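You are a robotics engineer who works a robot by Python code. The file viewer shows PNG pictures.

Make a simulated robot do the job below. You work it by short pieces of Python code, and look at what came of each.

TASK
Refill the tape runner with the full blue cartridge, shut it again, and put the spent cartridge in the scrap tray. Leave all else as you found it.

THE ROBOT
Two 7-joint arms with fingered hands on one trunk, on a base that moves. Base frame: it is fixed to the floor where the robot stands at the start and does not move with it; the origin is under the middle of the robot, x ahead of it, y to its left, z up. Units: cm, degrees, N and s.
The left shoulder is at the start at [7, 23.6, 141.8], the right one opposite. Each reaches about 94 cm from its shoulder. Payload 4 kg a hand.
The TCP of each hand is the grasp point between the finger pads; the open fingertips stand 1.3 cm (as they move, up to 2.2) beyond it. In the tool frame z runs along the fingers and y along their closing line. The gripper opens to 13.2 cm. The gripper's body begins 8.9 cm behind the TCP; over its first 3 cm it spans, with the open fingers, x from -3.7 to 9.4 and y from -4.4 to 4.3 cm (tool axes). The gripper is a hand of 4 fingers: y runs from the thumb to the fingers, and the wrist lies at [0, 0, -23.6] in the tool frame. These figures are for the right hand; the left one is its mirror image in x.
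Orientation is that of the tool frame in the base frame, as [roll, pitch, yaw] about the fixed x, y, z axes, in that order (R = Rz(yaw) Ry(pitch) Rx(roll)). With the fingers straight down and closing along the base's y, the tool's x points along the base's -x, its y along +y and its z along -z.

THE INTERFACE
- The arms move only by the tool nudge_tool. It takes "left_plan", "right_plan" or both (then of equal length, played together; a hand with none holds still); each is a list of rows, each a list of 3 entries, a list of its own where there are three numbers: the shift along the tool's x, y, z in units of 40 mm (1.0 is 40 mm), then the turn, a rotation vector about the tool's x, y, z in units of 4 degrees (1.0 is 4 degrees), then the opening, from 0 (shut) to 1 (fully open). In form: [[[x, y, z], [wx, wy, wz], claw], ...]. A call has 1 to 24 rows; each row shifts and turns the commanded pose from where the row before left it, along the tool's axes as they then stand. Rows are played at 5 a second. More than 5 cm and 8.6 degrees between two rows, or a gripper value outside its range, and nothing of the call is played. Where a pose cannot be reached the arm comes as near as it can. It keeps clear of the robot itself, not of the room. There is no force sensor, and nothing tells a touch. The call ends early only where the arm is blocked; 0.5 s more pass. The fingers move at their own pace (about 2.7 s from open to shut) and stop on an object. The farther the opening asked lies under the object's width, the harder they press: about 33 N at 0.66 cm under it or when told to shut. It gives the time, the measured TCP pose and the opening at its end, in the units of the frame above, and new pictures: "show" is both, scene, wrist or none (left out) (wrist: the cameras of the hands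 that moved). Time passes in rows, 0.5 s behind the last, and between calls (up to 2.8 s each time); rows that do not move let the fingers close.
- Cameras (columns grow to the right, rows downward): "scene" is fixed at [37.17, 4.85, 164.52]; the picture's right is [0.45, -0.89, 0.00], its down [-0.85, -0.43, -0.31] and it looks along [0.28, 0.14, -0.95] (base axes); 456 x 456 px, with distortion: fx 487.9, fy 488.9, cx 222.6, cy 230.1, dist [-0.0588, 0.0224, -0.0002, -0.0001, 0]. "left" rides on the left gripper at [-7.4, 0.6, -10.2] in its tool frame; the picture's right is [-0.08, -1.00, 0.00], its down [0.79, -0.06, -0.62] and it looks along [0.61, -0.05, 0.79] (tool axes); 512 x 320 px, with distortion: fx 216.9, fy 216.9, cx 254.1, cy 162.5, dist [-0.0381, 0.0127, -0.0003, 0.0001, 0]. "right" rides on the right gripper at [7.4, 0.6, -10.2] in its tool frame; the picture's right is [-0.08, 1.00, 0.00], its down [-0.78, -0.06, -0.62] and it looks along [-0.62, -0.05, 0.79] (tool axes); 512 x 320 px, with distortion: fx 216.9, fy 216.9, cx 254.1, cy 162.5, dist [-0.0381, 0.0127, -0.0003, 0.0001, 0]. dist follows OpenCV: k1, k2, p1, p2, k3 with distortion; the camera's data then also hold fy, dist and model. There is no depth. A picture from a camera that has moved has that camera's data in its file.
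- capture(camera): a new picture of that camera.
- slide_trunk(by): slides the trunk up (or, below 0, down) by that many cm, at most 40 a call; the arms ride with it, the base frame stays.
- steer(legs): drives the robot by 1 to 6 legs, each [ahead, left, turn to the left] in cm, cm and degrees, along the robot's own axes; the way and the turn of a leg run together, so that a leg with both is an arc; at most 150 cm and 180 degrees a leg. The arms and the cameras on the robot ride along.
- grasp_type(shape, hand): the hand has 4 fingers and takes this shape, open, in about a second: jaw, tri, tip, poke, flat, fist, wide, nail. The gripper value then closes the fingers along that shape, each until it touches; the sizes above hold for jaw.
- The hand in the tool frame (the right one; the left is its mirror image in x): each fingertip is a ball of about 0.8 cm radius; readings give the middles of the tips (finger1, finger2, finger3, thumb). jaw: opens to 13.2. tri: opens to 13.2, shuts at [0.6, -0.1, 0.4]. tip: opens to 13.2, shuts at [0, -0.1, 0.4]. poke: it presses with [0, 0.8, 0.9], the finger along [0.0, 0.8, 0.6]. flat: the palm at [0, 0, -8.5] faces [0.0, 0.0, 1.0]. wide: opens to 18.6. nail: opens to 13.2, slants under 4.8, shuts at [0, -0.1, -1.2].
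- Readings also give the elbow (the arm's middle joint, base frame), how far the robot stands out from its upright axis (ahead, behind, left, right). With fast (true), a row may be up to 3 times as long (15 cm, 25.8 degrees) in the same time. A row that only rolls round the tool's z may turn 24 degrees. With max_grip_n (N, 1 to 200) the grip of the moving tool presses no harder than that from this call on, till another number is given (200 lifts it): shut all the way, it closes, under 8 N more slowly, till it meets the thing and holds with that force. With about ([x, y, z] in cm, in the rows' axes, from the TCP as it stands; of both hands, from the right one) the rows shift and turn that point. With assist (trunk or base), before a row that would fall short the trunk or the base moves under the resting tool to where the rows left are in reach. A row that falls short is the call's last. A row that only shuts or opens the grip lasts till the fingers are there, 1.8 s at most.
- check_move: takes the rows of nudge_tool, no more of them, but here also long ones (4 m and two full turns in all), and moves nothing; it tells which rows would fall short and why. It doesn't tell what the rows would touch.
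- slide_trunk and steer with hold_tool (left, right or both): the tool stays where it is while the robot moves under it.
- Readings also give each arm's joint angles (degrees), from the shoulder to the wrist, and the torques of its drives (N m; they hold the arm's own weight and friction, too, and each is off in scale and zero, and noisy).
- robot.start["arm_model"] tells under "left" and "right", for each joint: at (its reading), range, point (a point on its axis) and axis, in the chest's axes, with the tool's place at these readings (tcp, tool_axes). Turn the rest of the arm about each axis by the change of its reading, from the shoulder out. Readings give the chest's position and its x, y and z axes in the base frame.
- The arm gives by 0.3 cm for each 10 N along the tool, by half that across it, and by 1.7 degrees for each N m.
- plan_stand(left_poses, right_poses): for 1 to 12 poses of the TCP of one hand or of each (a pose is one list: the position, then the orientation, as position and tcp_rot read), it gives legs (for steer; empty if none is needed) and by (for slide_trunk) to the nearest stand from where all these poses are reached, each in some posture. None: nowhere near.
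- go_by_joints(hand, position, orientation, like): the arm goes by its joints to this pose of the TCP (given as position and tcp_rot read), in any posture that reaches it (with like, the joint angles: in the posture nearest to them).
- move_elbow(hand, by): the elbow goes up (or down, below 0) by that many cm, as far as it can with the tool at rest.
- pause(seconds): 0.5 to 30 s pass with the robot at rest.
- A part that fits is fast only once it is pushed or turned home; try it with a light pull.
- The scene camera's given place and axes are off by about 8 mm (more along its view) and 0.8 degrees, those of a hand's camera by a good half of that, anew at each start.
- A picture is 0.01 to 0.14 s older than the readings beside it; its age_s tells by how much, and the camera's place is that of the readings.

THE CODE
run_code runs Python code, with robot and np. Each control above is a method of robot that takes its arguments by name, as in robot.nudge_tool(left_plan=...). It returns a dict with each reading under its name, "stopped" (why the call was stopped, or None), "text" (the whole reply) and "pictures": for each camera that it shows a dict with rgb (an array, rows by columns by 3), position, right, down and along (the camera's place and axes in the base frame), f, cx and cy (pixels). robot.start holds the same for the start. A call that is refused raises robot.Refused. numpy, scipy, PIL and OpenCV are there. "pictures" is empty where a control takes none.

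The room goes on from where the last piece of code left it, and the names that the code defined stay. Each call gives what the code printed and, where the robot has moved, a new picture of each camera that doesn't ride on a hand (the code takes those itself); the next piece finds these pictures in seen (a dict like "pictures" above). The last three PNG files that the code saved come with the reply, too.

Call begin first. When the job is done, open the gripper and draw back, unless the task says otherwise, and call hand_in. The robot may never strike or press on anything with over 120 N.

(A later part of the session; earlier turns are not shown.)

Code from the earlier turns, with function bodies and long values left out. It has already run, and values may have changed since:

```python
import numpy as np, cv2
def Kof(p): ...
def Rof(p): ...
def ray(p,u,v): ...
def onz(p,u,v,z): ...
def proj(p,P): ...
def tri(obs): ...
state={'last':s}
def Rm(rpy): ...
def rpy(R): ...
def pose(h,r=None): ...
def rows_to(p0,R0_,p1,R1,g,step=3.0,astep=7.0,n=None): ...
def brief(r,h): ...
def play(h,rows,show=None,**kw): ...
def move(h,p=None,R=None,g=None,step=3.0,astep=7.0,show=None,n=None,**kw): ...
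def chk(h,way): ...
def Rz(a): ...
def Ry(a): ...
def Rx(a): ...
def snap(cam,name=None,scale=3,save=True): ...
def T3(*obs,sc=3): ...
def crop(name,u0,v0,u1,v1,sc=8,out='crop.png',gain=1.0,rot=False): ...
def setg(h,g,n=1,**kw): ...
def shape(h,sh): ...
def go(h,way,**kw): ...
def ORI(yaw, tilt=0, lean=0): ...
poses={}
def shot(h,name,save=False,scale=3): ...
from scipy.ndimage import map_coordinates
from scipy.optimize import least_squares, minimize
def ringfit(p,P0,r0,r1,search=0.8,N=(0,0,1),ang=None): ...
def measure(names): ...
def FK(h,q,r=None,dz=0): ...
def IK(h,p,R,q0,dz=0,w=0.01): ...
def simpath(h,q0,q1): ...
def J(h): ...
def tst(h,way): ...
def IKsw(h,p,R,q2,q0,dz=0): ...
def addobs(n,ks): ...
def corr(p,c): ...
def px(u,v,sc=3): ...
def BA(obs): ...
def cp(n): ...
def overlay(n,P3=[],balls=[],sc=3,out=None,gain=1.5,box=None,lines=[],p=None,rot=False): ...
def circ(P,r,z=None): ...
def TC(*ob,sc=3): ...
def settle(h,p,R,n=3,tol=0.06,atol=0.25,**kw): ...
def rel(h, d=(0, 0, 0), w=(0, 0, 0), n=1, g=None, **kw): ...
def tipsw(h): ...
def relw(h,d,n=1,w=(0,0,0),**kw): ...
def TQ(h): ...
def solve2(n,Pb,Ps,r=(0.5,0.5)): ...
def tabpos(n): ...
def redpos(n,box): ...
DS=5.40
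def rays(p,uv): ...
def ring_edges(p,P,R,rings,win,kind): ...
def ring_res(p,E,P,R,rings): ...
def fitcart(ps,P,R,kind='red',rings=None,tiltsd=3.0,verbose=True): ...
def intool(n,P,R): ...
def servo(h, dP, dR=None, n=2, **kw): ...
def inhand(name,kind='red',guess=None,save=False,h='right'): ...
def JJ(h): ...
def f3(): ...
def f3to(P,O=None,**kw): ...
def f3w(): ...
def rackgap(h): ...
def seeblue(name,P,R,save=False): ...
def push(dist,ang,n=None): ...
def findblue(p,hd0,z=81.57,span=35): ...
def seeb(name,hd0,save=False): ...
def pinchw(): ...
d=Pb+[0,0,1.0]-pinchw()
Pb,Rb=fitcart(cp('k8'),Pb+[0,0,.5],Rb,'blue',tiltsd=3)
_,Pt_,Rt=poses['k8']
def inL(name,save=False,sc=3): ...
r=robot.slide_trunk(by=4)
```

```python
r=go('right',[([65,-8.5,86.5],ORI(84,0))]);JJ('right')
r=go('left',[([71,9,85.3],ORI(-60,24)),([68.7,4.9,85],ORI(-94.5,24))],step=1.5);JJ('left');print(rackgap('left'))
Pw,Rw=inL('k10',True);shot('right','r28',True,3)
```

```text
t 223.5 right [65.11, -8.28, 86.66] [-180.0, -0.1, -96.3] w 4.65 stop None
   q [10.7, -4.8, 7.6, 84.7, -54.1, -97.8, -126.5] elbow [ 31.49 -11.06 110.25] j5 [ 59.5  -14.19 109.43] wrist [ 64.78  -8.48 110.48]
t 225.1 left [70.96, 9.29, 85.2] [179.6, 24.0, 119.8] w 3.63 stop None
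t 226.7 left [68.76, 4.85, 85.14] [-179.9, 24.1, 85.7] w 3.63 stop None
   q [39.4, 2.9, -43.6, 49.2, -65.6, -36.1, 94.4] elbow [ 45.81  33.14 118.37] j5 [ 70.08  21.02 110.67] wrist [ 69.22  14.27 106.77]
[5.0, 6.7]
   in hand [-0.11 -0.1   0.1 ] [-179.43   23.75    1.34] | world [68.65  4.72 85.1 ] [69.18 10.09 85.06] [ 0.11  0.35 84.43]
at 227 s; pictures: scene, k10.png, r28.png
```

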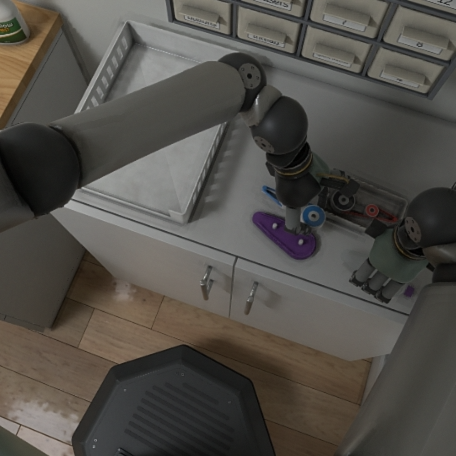

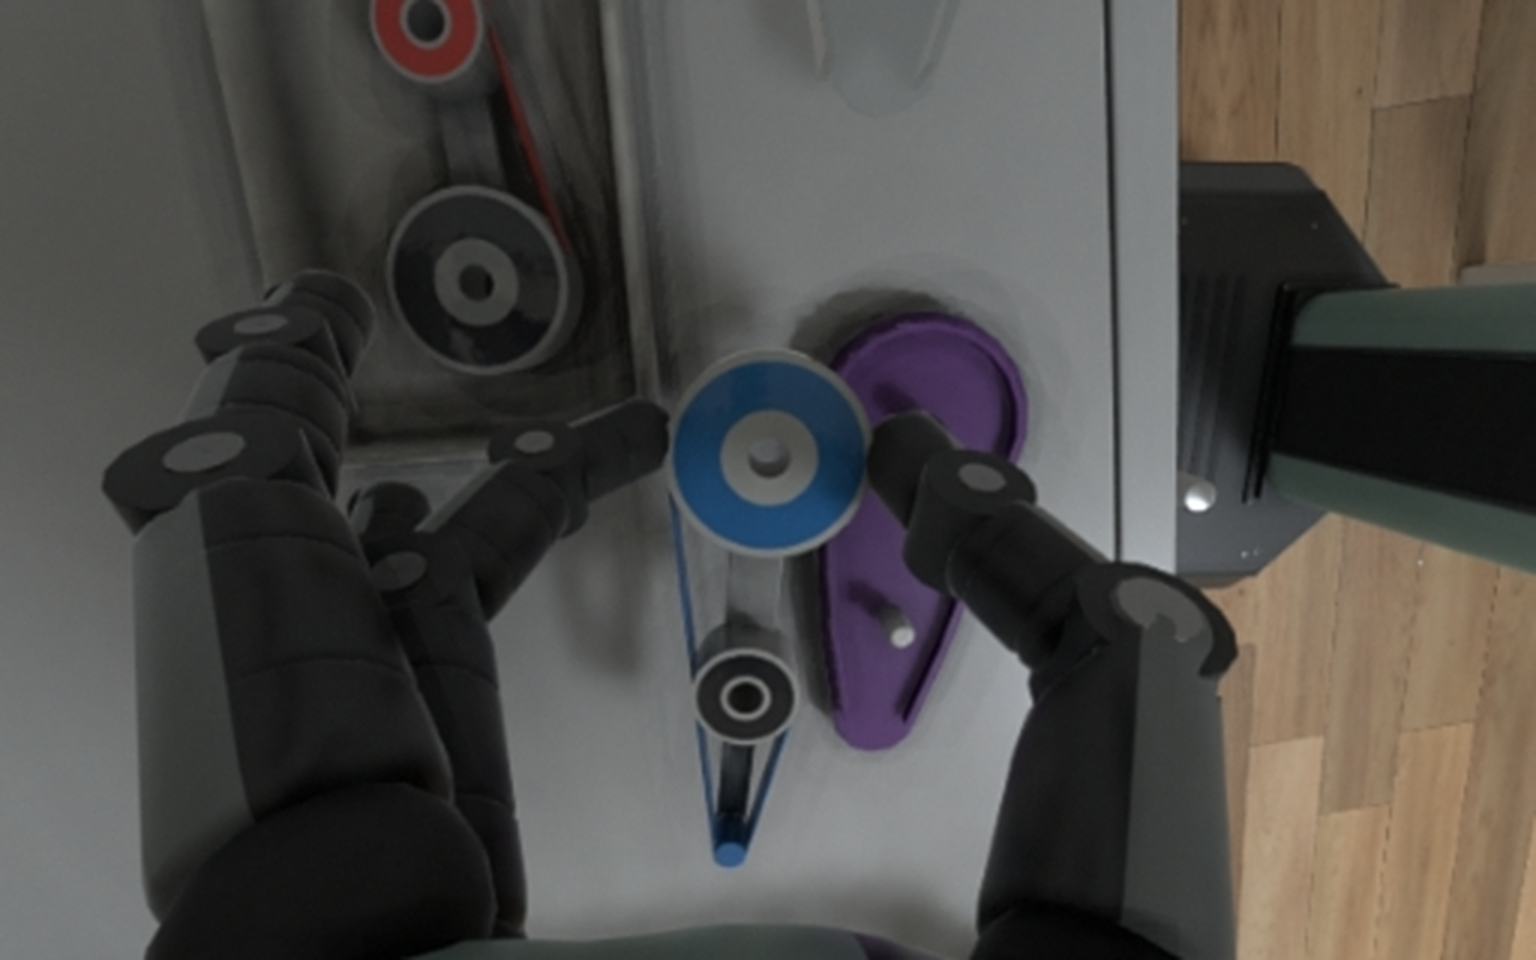

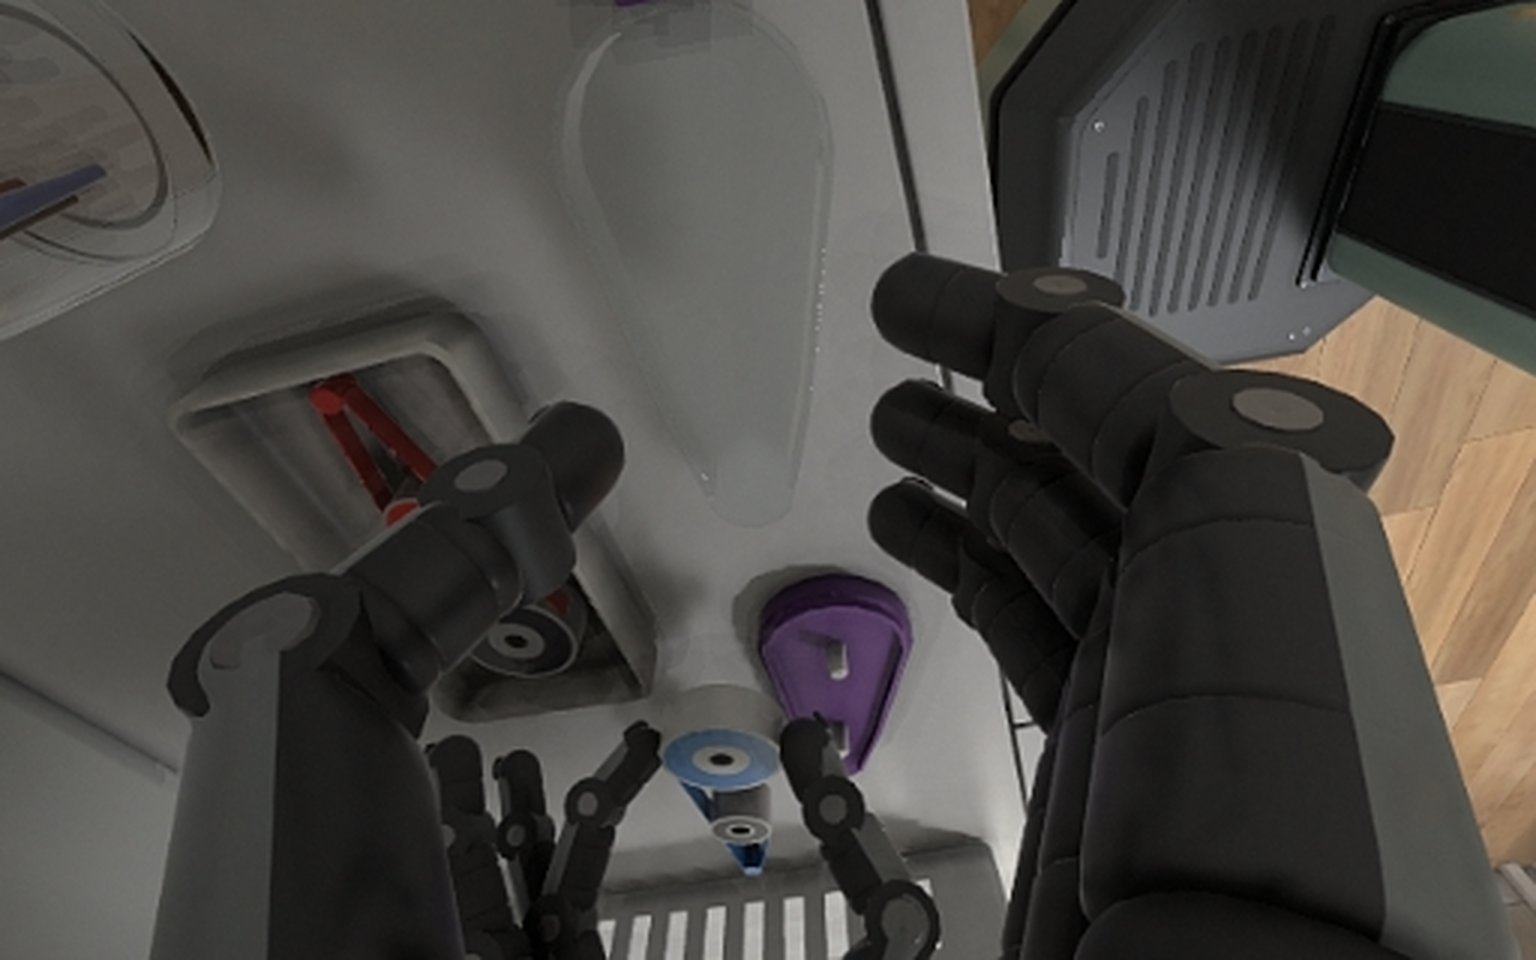

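```python
relw('left',(0.2,2.6,0),n=3);Pw,Rw=inL('k11',True);shot('right','r29')
ZT=80.05
def sdf(x,y,g):
    r1,r2,s2=g;y=np.abs(y);b=(r1-r2)/s2;a=np.sqrt(1-b*b);k=-b*y+a*x
    return np.where(k<0,np.hypot(x,y)-r1,np.where(k>a*s2,np.hypot(x-s2,y)-r2,a*y+b*x-r1))
def outline(g,n=120):
    r1,r2,s2=g;al=np.arcsin((r1-r2)/s2);pts=[];nr=[]
    for t in np.linspace(np.pi/2-al,1.5*np.pi+al,50): pts.append([r1*np.cos(t),r1*np.sin(t)]);nr.append([np.cos(t),np.sin(t)])
    def side(sg,rev):
        n_=np.array([np.sin(al),sg*np.cos(al)]);us=np.linspace(0,1,36)[1:-1]
        for u in (us[::-1] if rev else us): pts.append(r1*n_*(1-u)+(np.array([s2,0])+r2*n_)*u);nr.append(n_)
    side(-1,False)
    for t in np.linspace(-np.pi/2+al,np.pi/2-al,18): pts.append([s2+r2*np.cos(t),r2*np.sin(t)]);nr.append([np.cos(t),np.sin(t)])
    side(1,True)
    return np.array(pts),np.array(nr)
def base_res(p,uv,b,g,zt):
    d=rays(p,uv);o=p['position'];c,s_=np.cos(np.radians(b[2])),np.sin(np.radians(b[2]));out=[]
    for z,ins in [(zt,0),(zt+0.92,0),(zt+1.4,0.27)]:
        X=o+d*((z-o[2])/d[:,2])[:,None];dx,dy=X[:,0]-b[0],X[:,1]-b[1];x=c*dx+s_*dy;y=-s_*dx+c*dy
        v=sdf(x,y,g)+ins
        if ins: v=np.where(x>8,9,v)
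        out.append(v)
    return np.min(out,0)
def base_edges(p,b,g,zt,win=0.7):
    a=p['rgb'].astype(float);pur=(a[...,0]+a[...,2])/2-a[...,1];pur=np.minimum(pur,np.minimum(a[...,0],a[...,2])-a[...,1]+8);gr=a[...,1]
    pts,nr=outline(g);R=Rz(b[2])[:2,:2];t=np.linspace(-win,win,57);E=[]
    for P_,n_ in zip(pts,nr):
        xy=(P_+t[:,None]*n_)@R.T+b[:2];uv=proj(p,np.c_[xy,np.full(57,zt+0.6)])
        if uv.min()<1 or uv[:,0].max()>510 or uv[:,1].max()>318: continue
        v=map_coordinates(pur,[uv[:,1],uv[:,0]],order=1);G_=map_coordinates(gr,[uv[:,1],uv[:,0]],order=1)
        ins=np.where(v>8)[0]
        if len(ins)<3 or ins[-1]>48: continue
        k=ins[-1];lo=max(k-8,0);hi=min(k+8,56);gin=G_[lo:k+1].min();gout=G_[hi]
        if gout<gin+14 or gout<42: continue
        j=lo+np.argmin(G_[lo:k+1]);seg=np.maximum.accumulate(G_[j:hi+1]);gd=np.gradient(G_)[j:hi+1];m=j+gd.argmax()
        w=np.clip(np.gradient(G_)-0.6*gd.max(),0,None);w[np.abs(np.arange(57)-m)>4]=0;kk=(w*np.arange(57)).sum()/w.sum()
        E.append([np.interp(kk,np.arange(57),uv[:,0]),np.interp(kk,np.arange(57),uv[:,1])])
    return np.array(E)
GB=np.array([2.8,1.1,8.4])
def fitbase(p,b,freeg=False,freez=False,zt=ZT,verbose=True):
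    x=np.r_[b,GB,zt]
    for it in range(3):
        E=base_edges(p,x[:3],x[3:6],x[6])
        f=lambda x:np.r_[base_res(p,E,x[:3],x[3:6],x[6])/0.03,(x[3:6]-GB)/(1 if freeg else 1e-3),(x[6]-zt)/(0.3 if freez else 1e-3)]
        x=least_squares(f,x,loss='cauchy').x
    rs=base_res(p,E,x[:3],x[3:6],x[6])
    if verbose: print('   base',x[:3],'g',x[3:6],'z %.2f'%x[6],'n',len(E),'mad %.3f'%np.median(np.abs(rs)))
    state['E']=E;return x
bb=np.array([64.7,4.9,83.5])
for n in ['h14','k10','k11']: print(n);x=fitbase(cp(n),bb,True)
print(TC(('h14',775,76),('r28',838,674)),TC(('h14',762,275),('k10',902,636),('r28',843,752)))
```

```text
t 227.7 left [69.11, 7.36, 85.04] [-179.9, 24.2, 85.8] w 3.63 stop None
   in hand [ 0.13 -0.27  0.07] [-179.12   23.96    1.32] | world [68.85  7.47 84.92] [69.36 12.84 84.9 ] [ 0.43  0.24 84.56]
h14
code72:5: RuntimeWarning: invalid value encountered in sqrt
  r1,r2,s2=g;y=np.abs(y);b=(r1-r2)/s2;a=np.sqrt(1-b*b);k=-b*y+a*x
   base [64.65  4.62 84.56] g [2.9  1.4  8.41] z 80.05 n 90 mad 0.020
k10
   base [64.53  4.64 84.24] g [2.86 1.29 8.58] z 80.05 n 68 mad 0.014
k11
   base [64.5   4.78 84.45] g [2.86 1.25 8.56] z 80.05 n 80 mad 0.017
(array([64.58,  4.62, 82.29]), [0.05, 0.05]) (array([65.05, 10.01, 82.27]), [0.1, 0.06, 0.11])
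at 228 s; pictures: scene, k11.png
```

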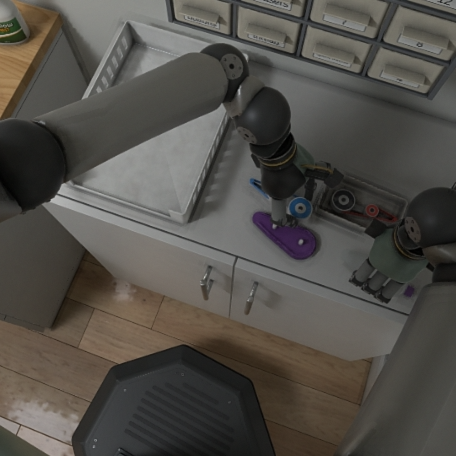

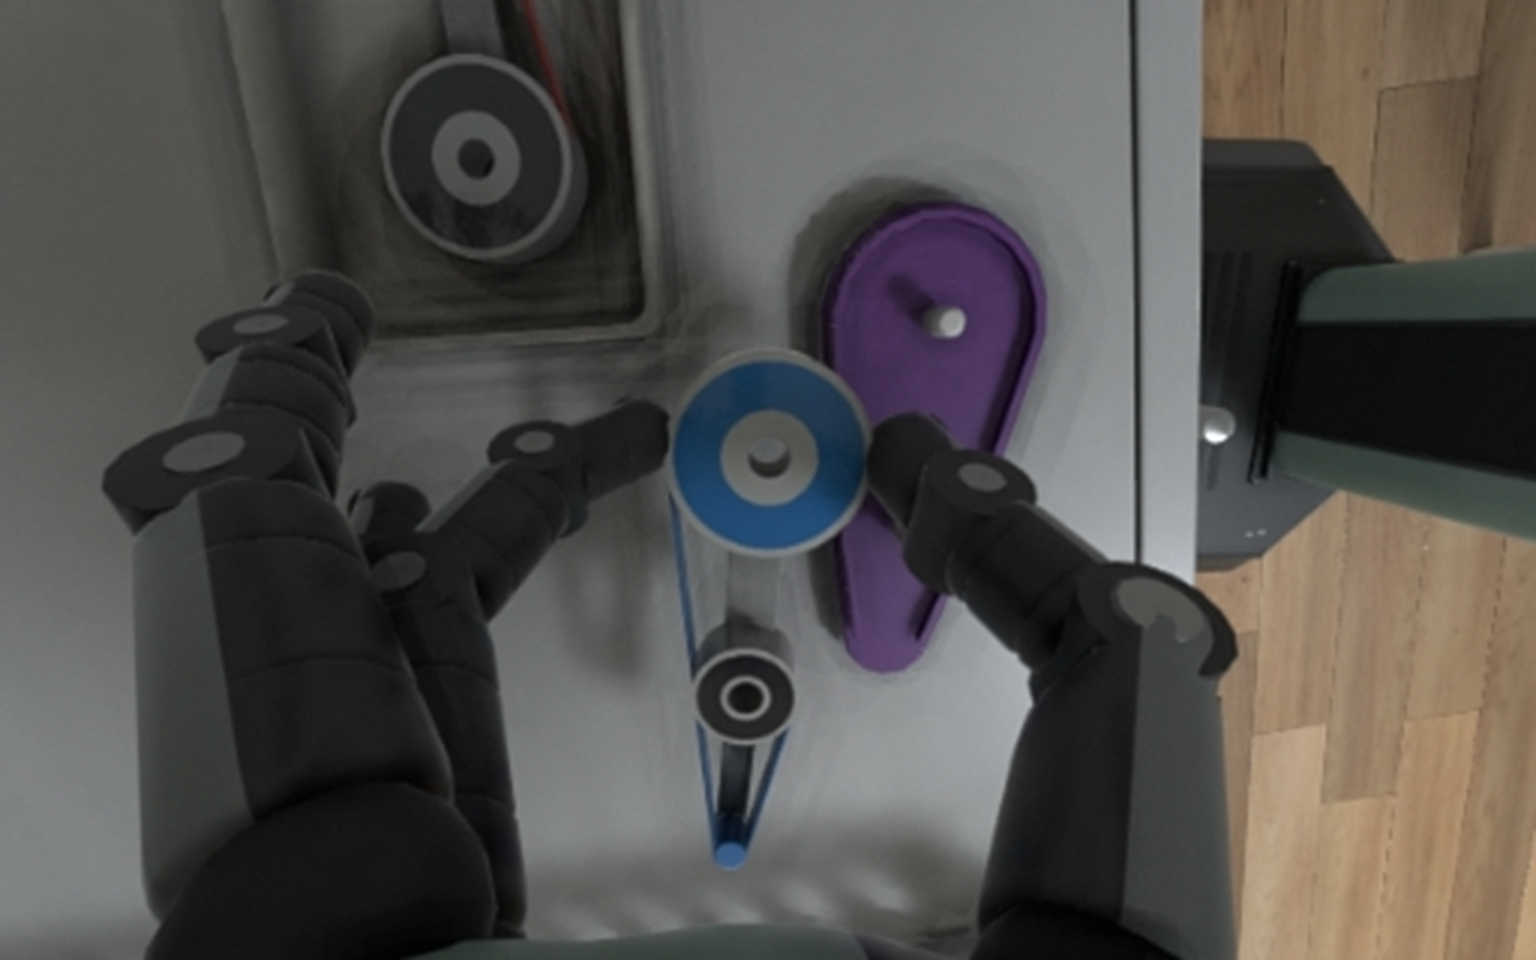

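```python
GB=np.array([2.86,1.28,8.55])
for n,pg in [('h14',[(775,76),(762,275)]),('k10',[(902,636)]),('k11',[(951,323)])]:
    x=fitbase(cp(n),[64.55,4.7,84.4],freez=True)
    for u,v in pg: print('      peg in base frame',Rz(x[2]).T@(onz(cp(n),*px(u,v),x[6]+2.25)-[x[0],x[1],0]))
def align(name,save=False):
    P,R=inL(name,save);x=fitbase(cp(name),state['b'],freez=False);state['b']=x[:3]
    Rb_=Rz(x[2]);o=np.array([x[0],x[1],ZT]);bot=P-1.52*R[:,2]
    e1=Rb_.T@(bot-o);e2=Rb_.T@(bot+DS*R[:,0]-o)-[DS,0,0]
    print('   big hole off',e1,'small hole off',e2,'dyaw %.2f'%(rpy(R)[2]-x[2]));return P,R,x,e1,e2
state['b']=np.array([64.55,4.7,84.4])
relw('left',np.array([64.5,4.75,84.5])-Pw,n=6)
Pw,Rw,xb,e1,e2=align('k12',True);shot('right','r30');crop('r30',220,170,340,300,8,'c1.png',2,True)
```

```text
base [64.65  4.65 85.03] g [2.86 1.28 8.55] z 80.19 n 90 mad 0.024
      peg in base frame [ 0.04  0.01 82.44]
      peg in base frame [ 5.37 -0.04 82.44]
   base [64.56  4.64 84.39] g [2.86 1.28 8.55] z 80.12 n 67 mad 0.017
      peg in base frame [ 5.4   0.01 82.37]
   base [64.49  4.78 84.48] g [2.86 1.28 8.55] z 80.02 n 82 mad 0.018
      peg in base frame [ 0.05 -0.02 82.27]
t 229.5 left [64.78, 4.61, 84.81] [-179.8, 24.1, 85.8] w 3.63 stop None
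   in hand [ 0.03 -0.23  0.22] [-179.25   23.78    1.37] | world [64.54  4.56 84.6 ] [65.06  9.94 84.57] [ 0.38  0.32 84.47]
   base [64.51  4.65 85.66] g [2.86 1.28 8.55] z 80.05 n 75 mad 0.021
   big hole off [-0.1  -0.03  3.03] small hole off [-0.1  -0.14  3.  ] dyaw -1.19
at 230 s; pictures: scene, k12.png, c1.png
```

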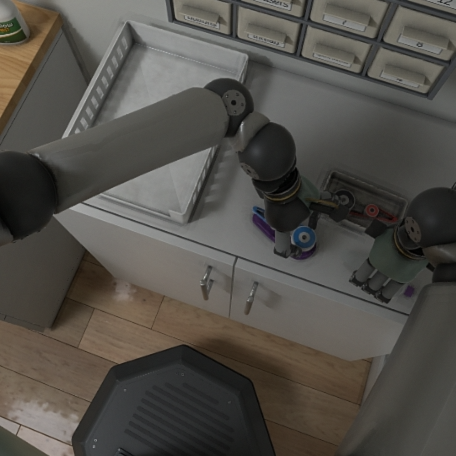

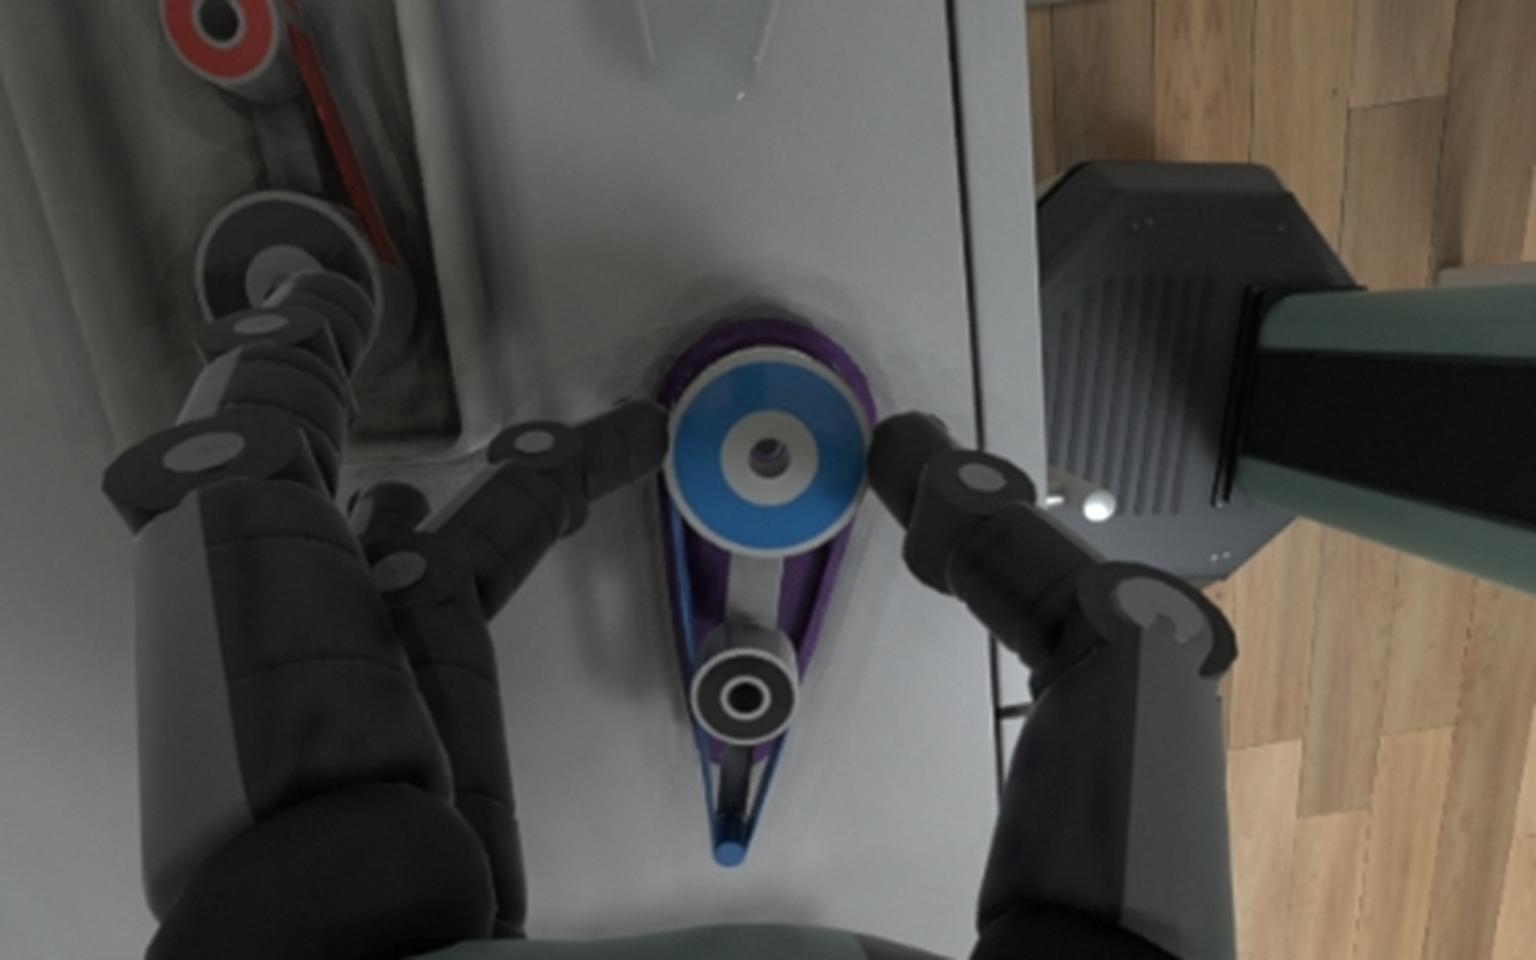

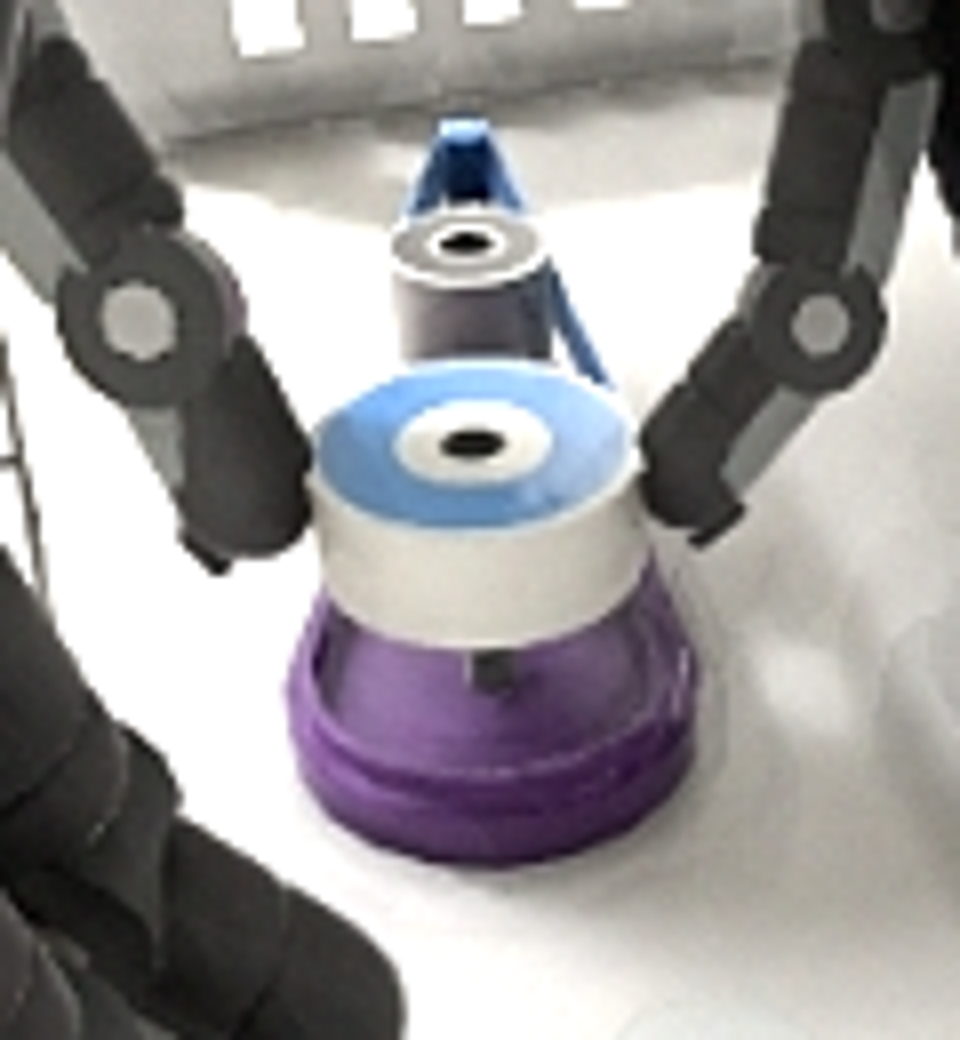

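```python
_be=base_edges
def base_edges(p,b,g,zt,win=0.45):
    E=_be(p,b,g,zt,win);a=p['rgb'].astype(float);m=cv2.dilate(((a[...,2]-a[...,0])>22).astype(np.uint8)&((a[...,1]-a[...,0])>6).astype(np.uint8),np.ones((7,7),np.uint8))
    ok=m[np.round(E[:,1]).astype(int),np.round(E[:,0]).astype(int)]==0
    if state.get('mask') is not None:
        P,R=state['mask']
        for s0,r in [(0,2.25),(DS,1.35)]:
            for dz in (0,-0.75,-1.5):
                d=rays(p,E);X=p['position']+d*((P[2]+dz-p['position'][2])/d[:,2])[:,None];ok&=np.linalg.norm((X-(P+s0*R[:,0]))[:,:2],axis=1)>r
    return E[ok]
def align(name,save=False):
    P,R=inL(name,save);state['mask']=(P,R);x=fitbase(cp(name),state['b'],freez=False);state['b']=x[:3];state['mask']=None
    Rb_=Rz(x[2]);o=np.array([x[0],x[1],ZT]);bot=P-1.52*R[:,2]
    e1=Rb_.T@(bot-o);e2=Rb_.T@(bot+DS*R[:,0]-o)-[DS,0,0]
    print('   big hole off',e1,'small hole off',e2,'dyaw %.2f'%(rpy(R)[2]-x[2]));return P,R,x,e1,e2
state['b']=np.array([64.5,4.65,84.5])
relw('left',(0.0,0.1,-0.5),n=3)
Pw,Rw,xb,e1,e2=align('k13')
def showfit(n,x,box,sc=7,out=None):
    p=cp(n);pts,_=outline(GB);xy=pts@Rz(x[2])[:2,:2].T+x[:2]
    overlay(n,P3=[onz(p,u,v,81) for u,v in state['E']],lines=[np.c_[xy,np.full(len(xy),ZT+.92)]],sc=sc,box=box,gain=2,out=out)
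showfit('k13',xb,(190,95,320,300),6)
```

```text
t 230.4 left [64.69, 4.79, 84.3] [-179.8, 24.1, 85.8] w 3.63 stop None
   in hand [-0.11 -0.24  0.27] [-179.16   23.65    1.33] | world [64.44  4.6  84.1 ] [64.96  9.98 84.05] [ 0.48  0.45 84.5 ]
   base [64.48  4.62 85.66] g [2.86 1.28 8.55] z 80.05 n 48 mad 0.010
   big hole off [-0.03  0.05  2.53] small hole off [-0.03 -0.06  2.48] dyaw -1.15
at 230 s; pictures: scene, k13_o.png
```

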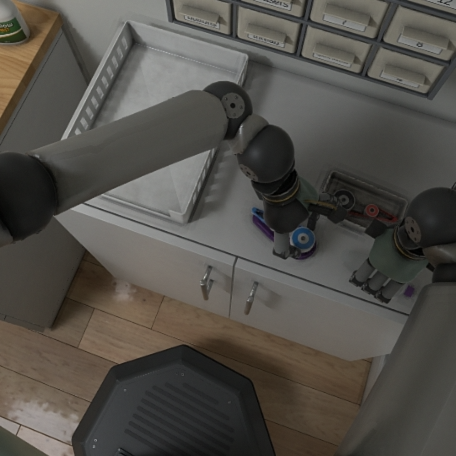

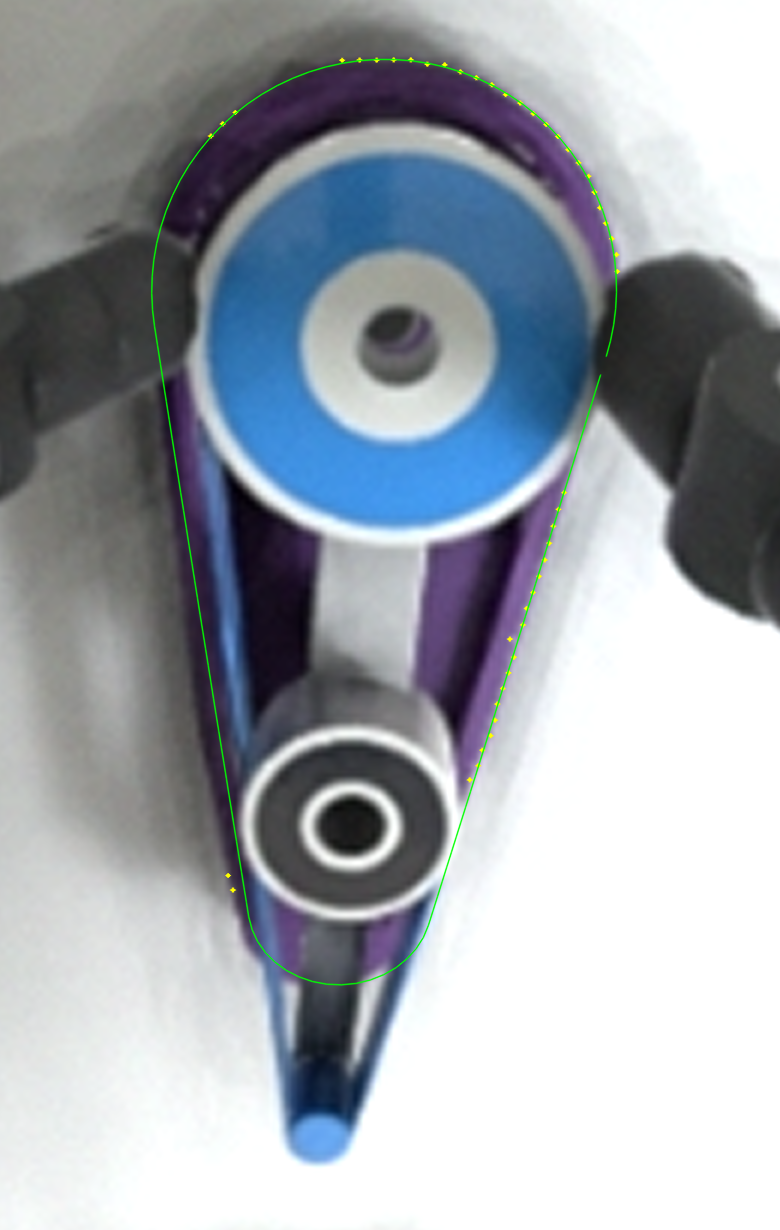

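```python
relw('left',(0.08,0.0,-0.05),n=1);TQ('left')
Pw,Rw,xb,e1,e2=align('k14');crop('k14',236,132,276,172,16,'c1.png',2.2)
relw('left',(0,0,-0.45),n=4);TQ('left')
Pw,Rw,xb,e1,e2=align('k15');crop('k15',236,132,276,172,16,'c2.png',2.2)
shot('right','r30');crop('r30',220,170,340,300,8,'c3.png',2,True)
```

```text
t 230.8 left [64.73, 4.82, 84.3] [-179.8, 24.1, 85.8] w 3.63 stop None
    tq [20.22, -4.23, 6.08, 6.66, 0.21, 0.32, -0.05]
   in hand [-0.09 -0.24  0.26] [-179.24   23.65    1.34] | world [64.48  4.65 84.1 ] [65.   10.02 84.05] [ 0.4   0.45 84.49]
   base [64.48  4.62 85.54] g [2.86 1.28 8.55] z 80.05 n 51 mad 0.011
   big hole off [0.02 0.01 2.53] small hole off [ 0.02 -0.09  2.48] dyaw -1.05
t 231.9 left [64.69, 4.74, 83.51] [-179.8, 24.1, 85.8] w 3.63 stop None
    tq [18.99, -5.23, 5.59, 7.0, 0.35, 0.26, 0.01]
   in hand [ 0.04 -0.03  0.03] [-179.3    23.71    1.39] | world [64.66  4.77 83.46] [65.19 10.14 83.43] [ 0.31  0.38 84.45]
   base [64.61  4.72 85.23] g [2.86 1.28 8.55] z 80.05 n 59 mad 0.014
   big hole off [ 0.04 -0.04  1.89] small hole off [ 0.04 -0.11  1.86] dyaw -0.78
at 232 s; pictures: scene, c1.png, c2.png, c3.png
```

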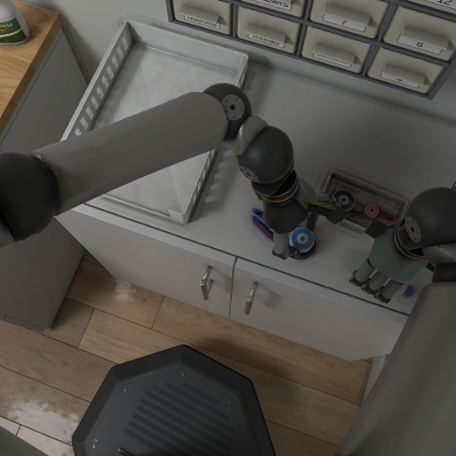

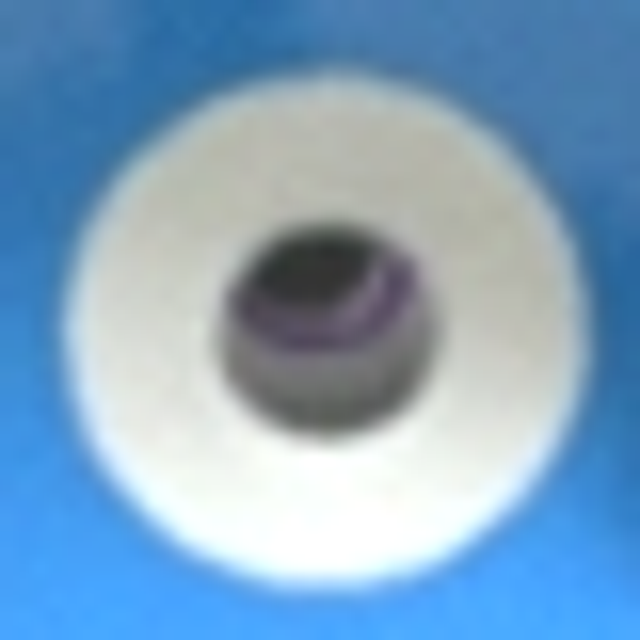

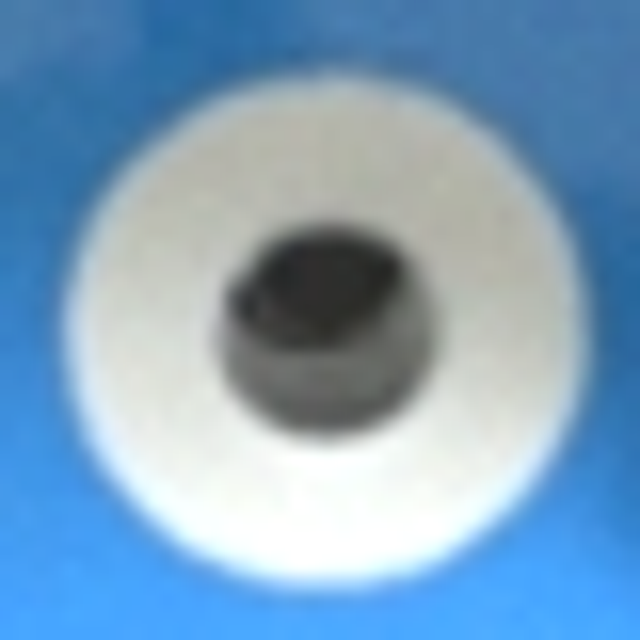

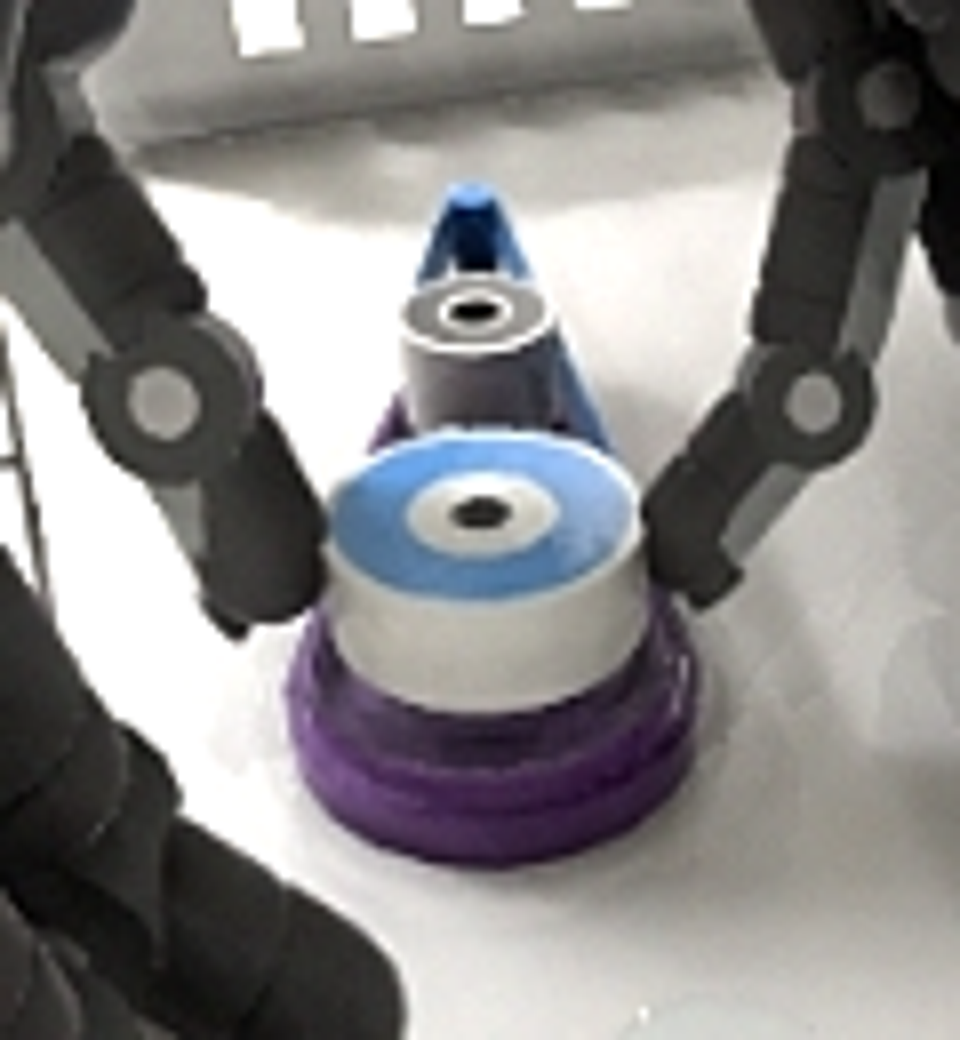

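```python
for dz in (0.4,0.3,0.2):
    relw('left',(0,0,-dz),n=3);TQ('left');Pw,Rw,xb,e1,e2=align('k16')
shot('left','k16',True,3);shot('right','r30');crop('r30',220,170,340,300,8,'c3.png',2,True)
```

```text
t 232.9 left [64.77, 4.7, 83.09] [-179.9, 24.0, 85.8] w 3.63 stop None
    tq [19.03, -5.05, 5.46, 7.01, 0.25, 0.22, -0.07]
   in hand [-0.05 -0.18 -0.03] [-179.18   23.6     1.25] | world [64.59  4.68 83.14] [65.1  10.06 83.1 ] [ 0.4   0.4  84.61]
   base [64.5   4.61 84.92] g [2.86 1.28 8.55] z 80.05 n 64 mad 0.026
   big hole off [ 0.06 -0.07  1.57] small hole off [ 0.06 -0.1   1.53] dyaw -0.31
t 233.8 left [64.65, 4.75, 82.91] [-179.9, 24.0, 85.8] w 3.63 stop None
    tq [18.78, -4.07, 5.8, 7.0, 0.29, 0.13, 0.04]
   in hand [ 0.04 -0.15  0.05] [-179.14   23.62    1.36] | world [64.5   4.78 82.85] [65.02 10.15 82.81] [ 0.4   0.37 84.51]
   base [64.55  4.74 85.2 ] g [2.86 1.28 8.55] z 80.05 n 61 mad 0.016
   big hole off [0.03 0.06 1.28] small hole off [ 0.02 -0.    1.24] dyaw -0.69
t 234.5 left [64.73, 4.75, 82.81] [-179.8, 24.1, 85.8] w 3.63 stop None
    tq [19.84, -4.49, 5.49, 7.21, 0.23, 0.12, 0.0]
   in hand [ 0.02 -0.14 -0.04] [-179.4    23.49    1.43] | world [64.59  4.8  82.84] [65.12 10.17 82.78] [ 0.2   0.61 84.41]
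   base [64.52  4.81 84.6 ] g [2.86 1.28 8.55] z 80.05 n 51 mad 0.017
   big hole off [-0.02 -0.06  1.27] small hole off [-0.02 -0.08  1.21] dyaw -0.19
at 235 s; pictures: scene, k16.png, c3.png
```

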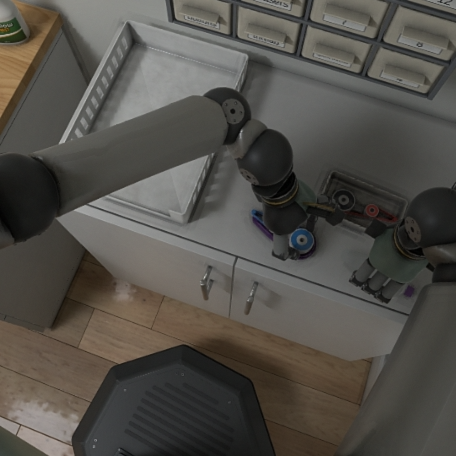

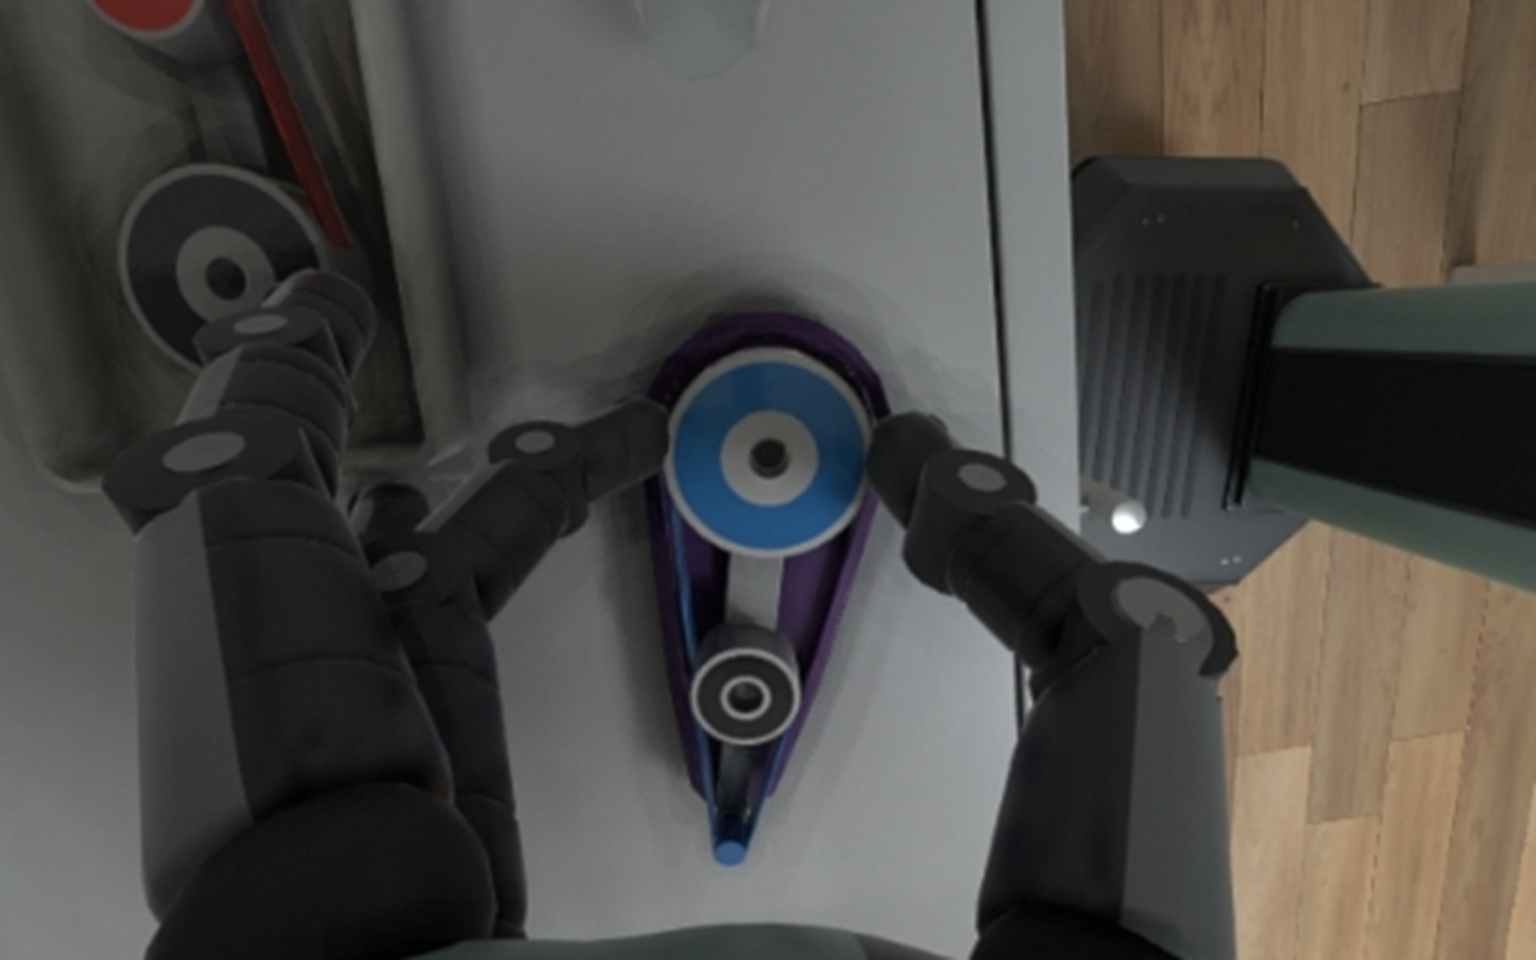

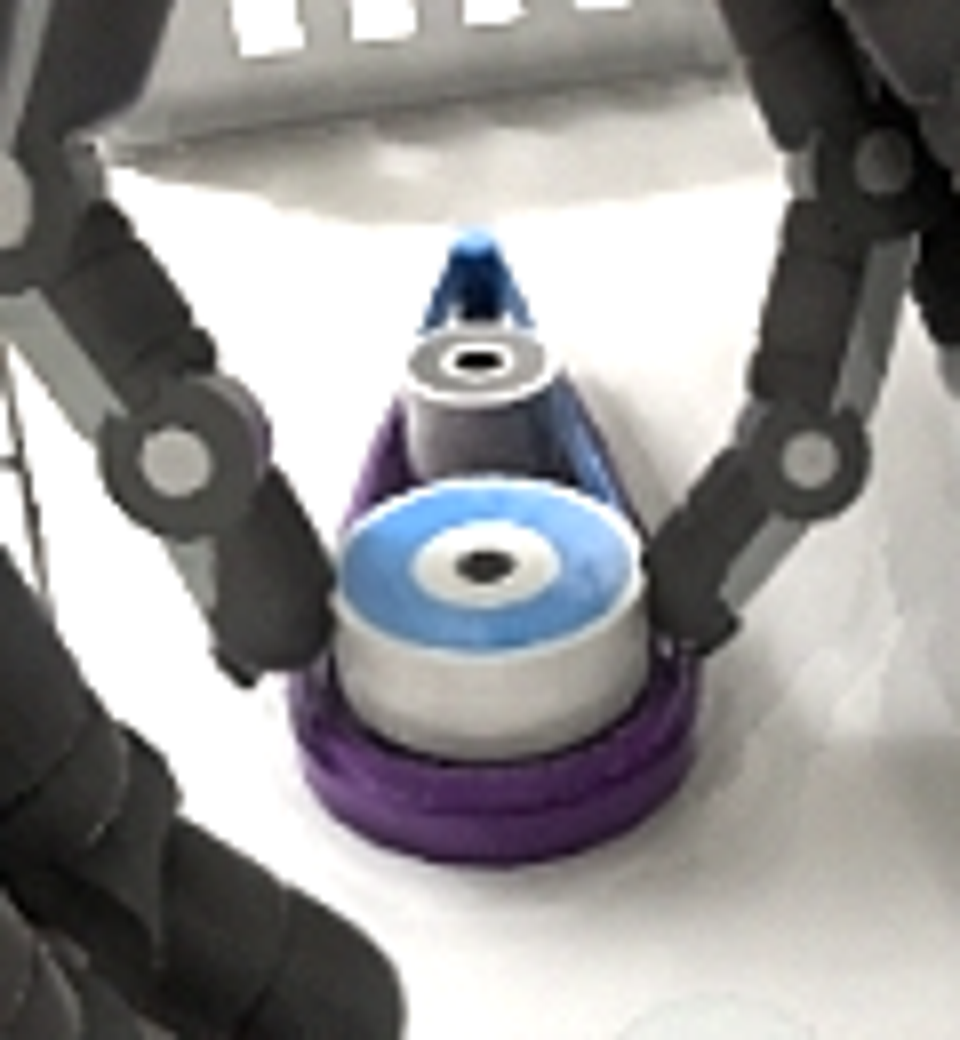

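```python
relw('left',(0,0,-0.25),n=3);TQ('left');Pw,Rw,xb,e1,e2=align('k17')
setg('left',0.40,n=6);TQ('left')
shot('left','k18');Pw,Rw=fitcart(cp('k18'),Pw-[0,0,0.2],Rw,'blue',tiltsd=3)
relw('left',(0,0.3,2.5),n=4)
shot('left','k19',True,3);Pw,Rw=fitcart(cp('k19'),Pw,Rw,'blue',tiltsd=3)
shot('right','r31');crop('r31',220,170,340,300,8,'c3.png',2,True);fitcart(cp('r31'),Pw,Rw,'blue',tiltsd=1)
```

```text
t 236.3 left [64.7, 4.74, 82.58] [179.9, 24.2, 85.8] w 3.62 stop None
    tq [17.72, -3.05, 5.0, 6.01, 0.12, -0.09, 0.02]
   in hand [ 0.18 -0.06  0.16] [-179.14   24.65    1.47] | world [64.65  4.85 82.36] [65.17 10.22 82.4 ] [ 0.17 -0.46 84.51]
   base [64.6   4.83 84.99] g [2.86 1.28 8.55] z 80.05 n 64 mad 0.018
   big hole off [ 0.03 -0.05  0.79] small hole off [ 0.03 -0.09  0.83] dyaw -0.48
left g 0.4 w 5.34 [[-2.31, 10.15, -1.09], [0.03, 3.51, 0.51], [2.34, 10.18, -1.22], [0.04, -3.57, 0.4]] [64.76, 4.81, 82.43] None
    tq [19.4, -5.01, 5.44, 6.67, 0.19, 0.2, 0.0]
   ring res [(72, -0.002), (36, 0.004), (36, -0.001), (36, -0.007)] sd 0.006
   P [64.55  4.83 82.44] small [65.05 10.21 82.48] rpy [-0.16 -0.48 84.68]
t 239.8 left [64.71, 5.18, 84.92] [-179.9, 24.1, 85.8] w 5.34 stop None
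   ring res [(72, -0.002), (36, 0.002), (36, -0.005), (36, -0.001)] sd 0.006
   P [64.62  4.84 82.45] small [65.12 10.21 82.5 ] rpy [-0.29 -0.47 84.74]
   ring res [(72, -0.003), (36, -0.005), (34, -0.058), (36, 0.025)] sd 0.04
   P [64.59  5.01 82.32] small [65.07 10.39 82.36] rpy [-0.02 -0.41 84.94]
at 240 s; pictures: scene, k19.png, c3.png
```

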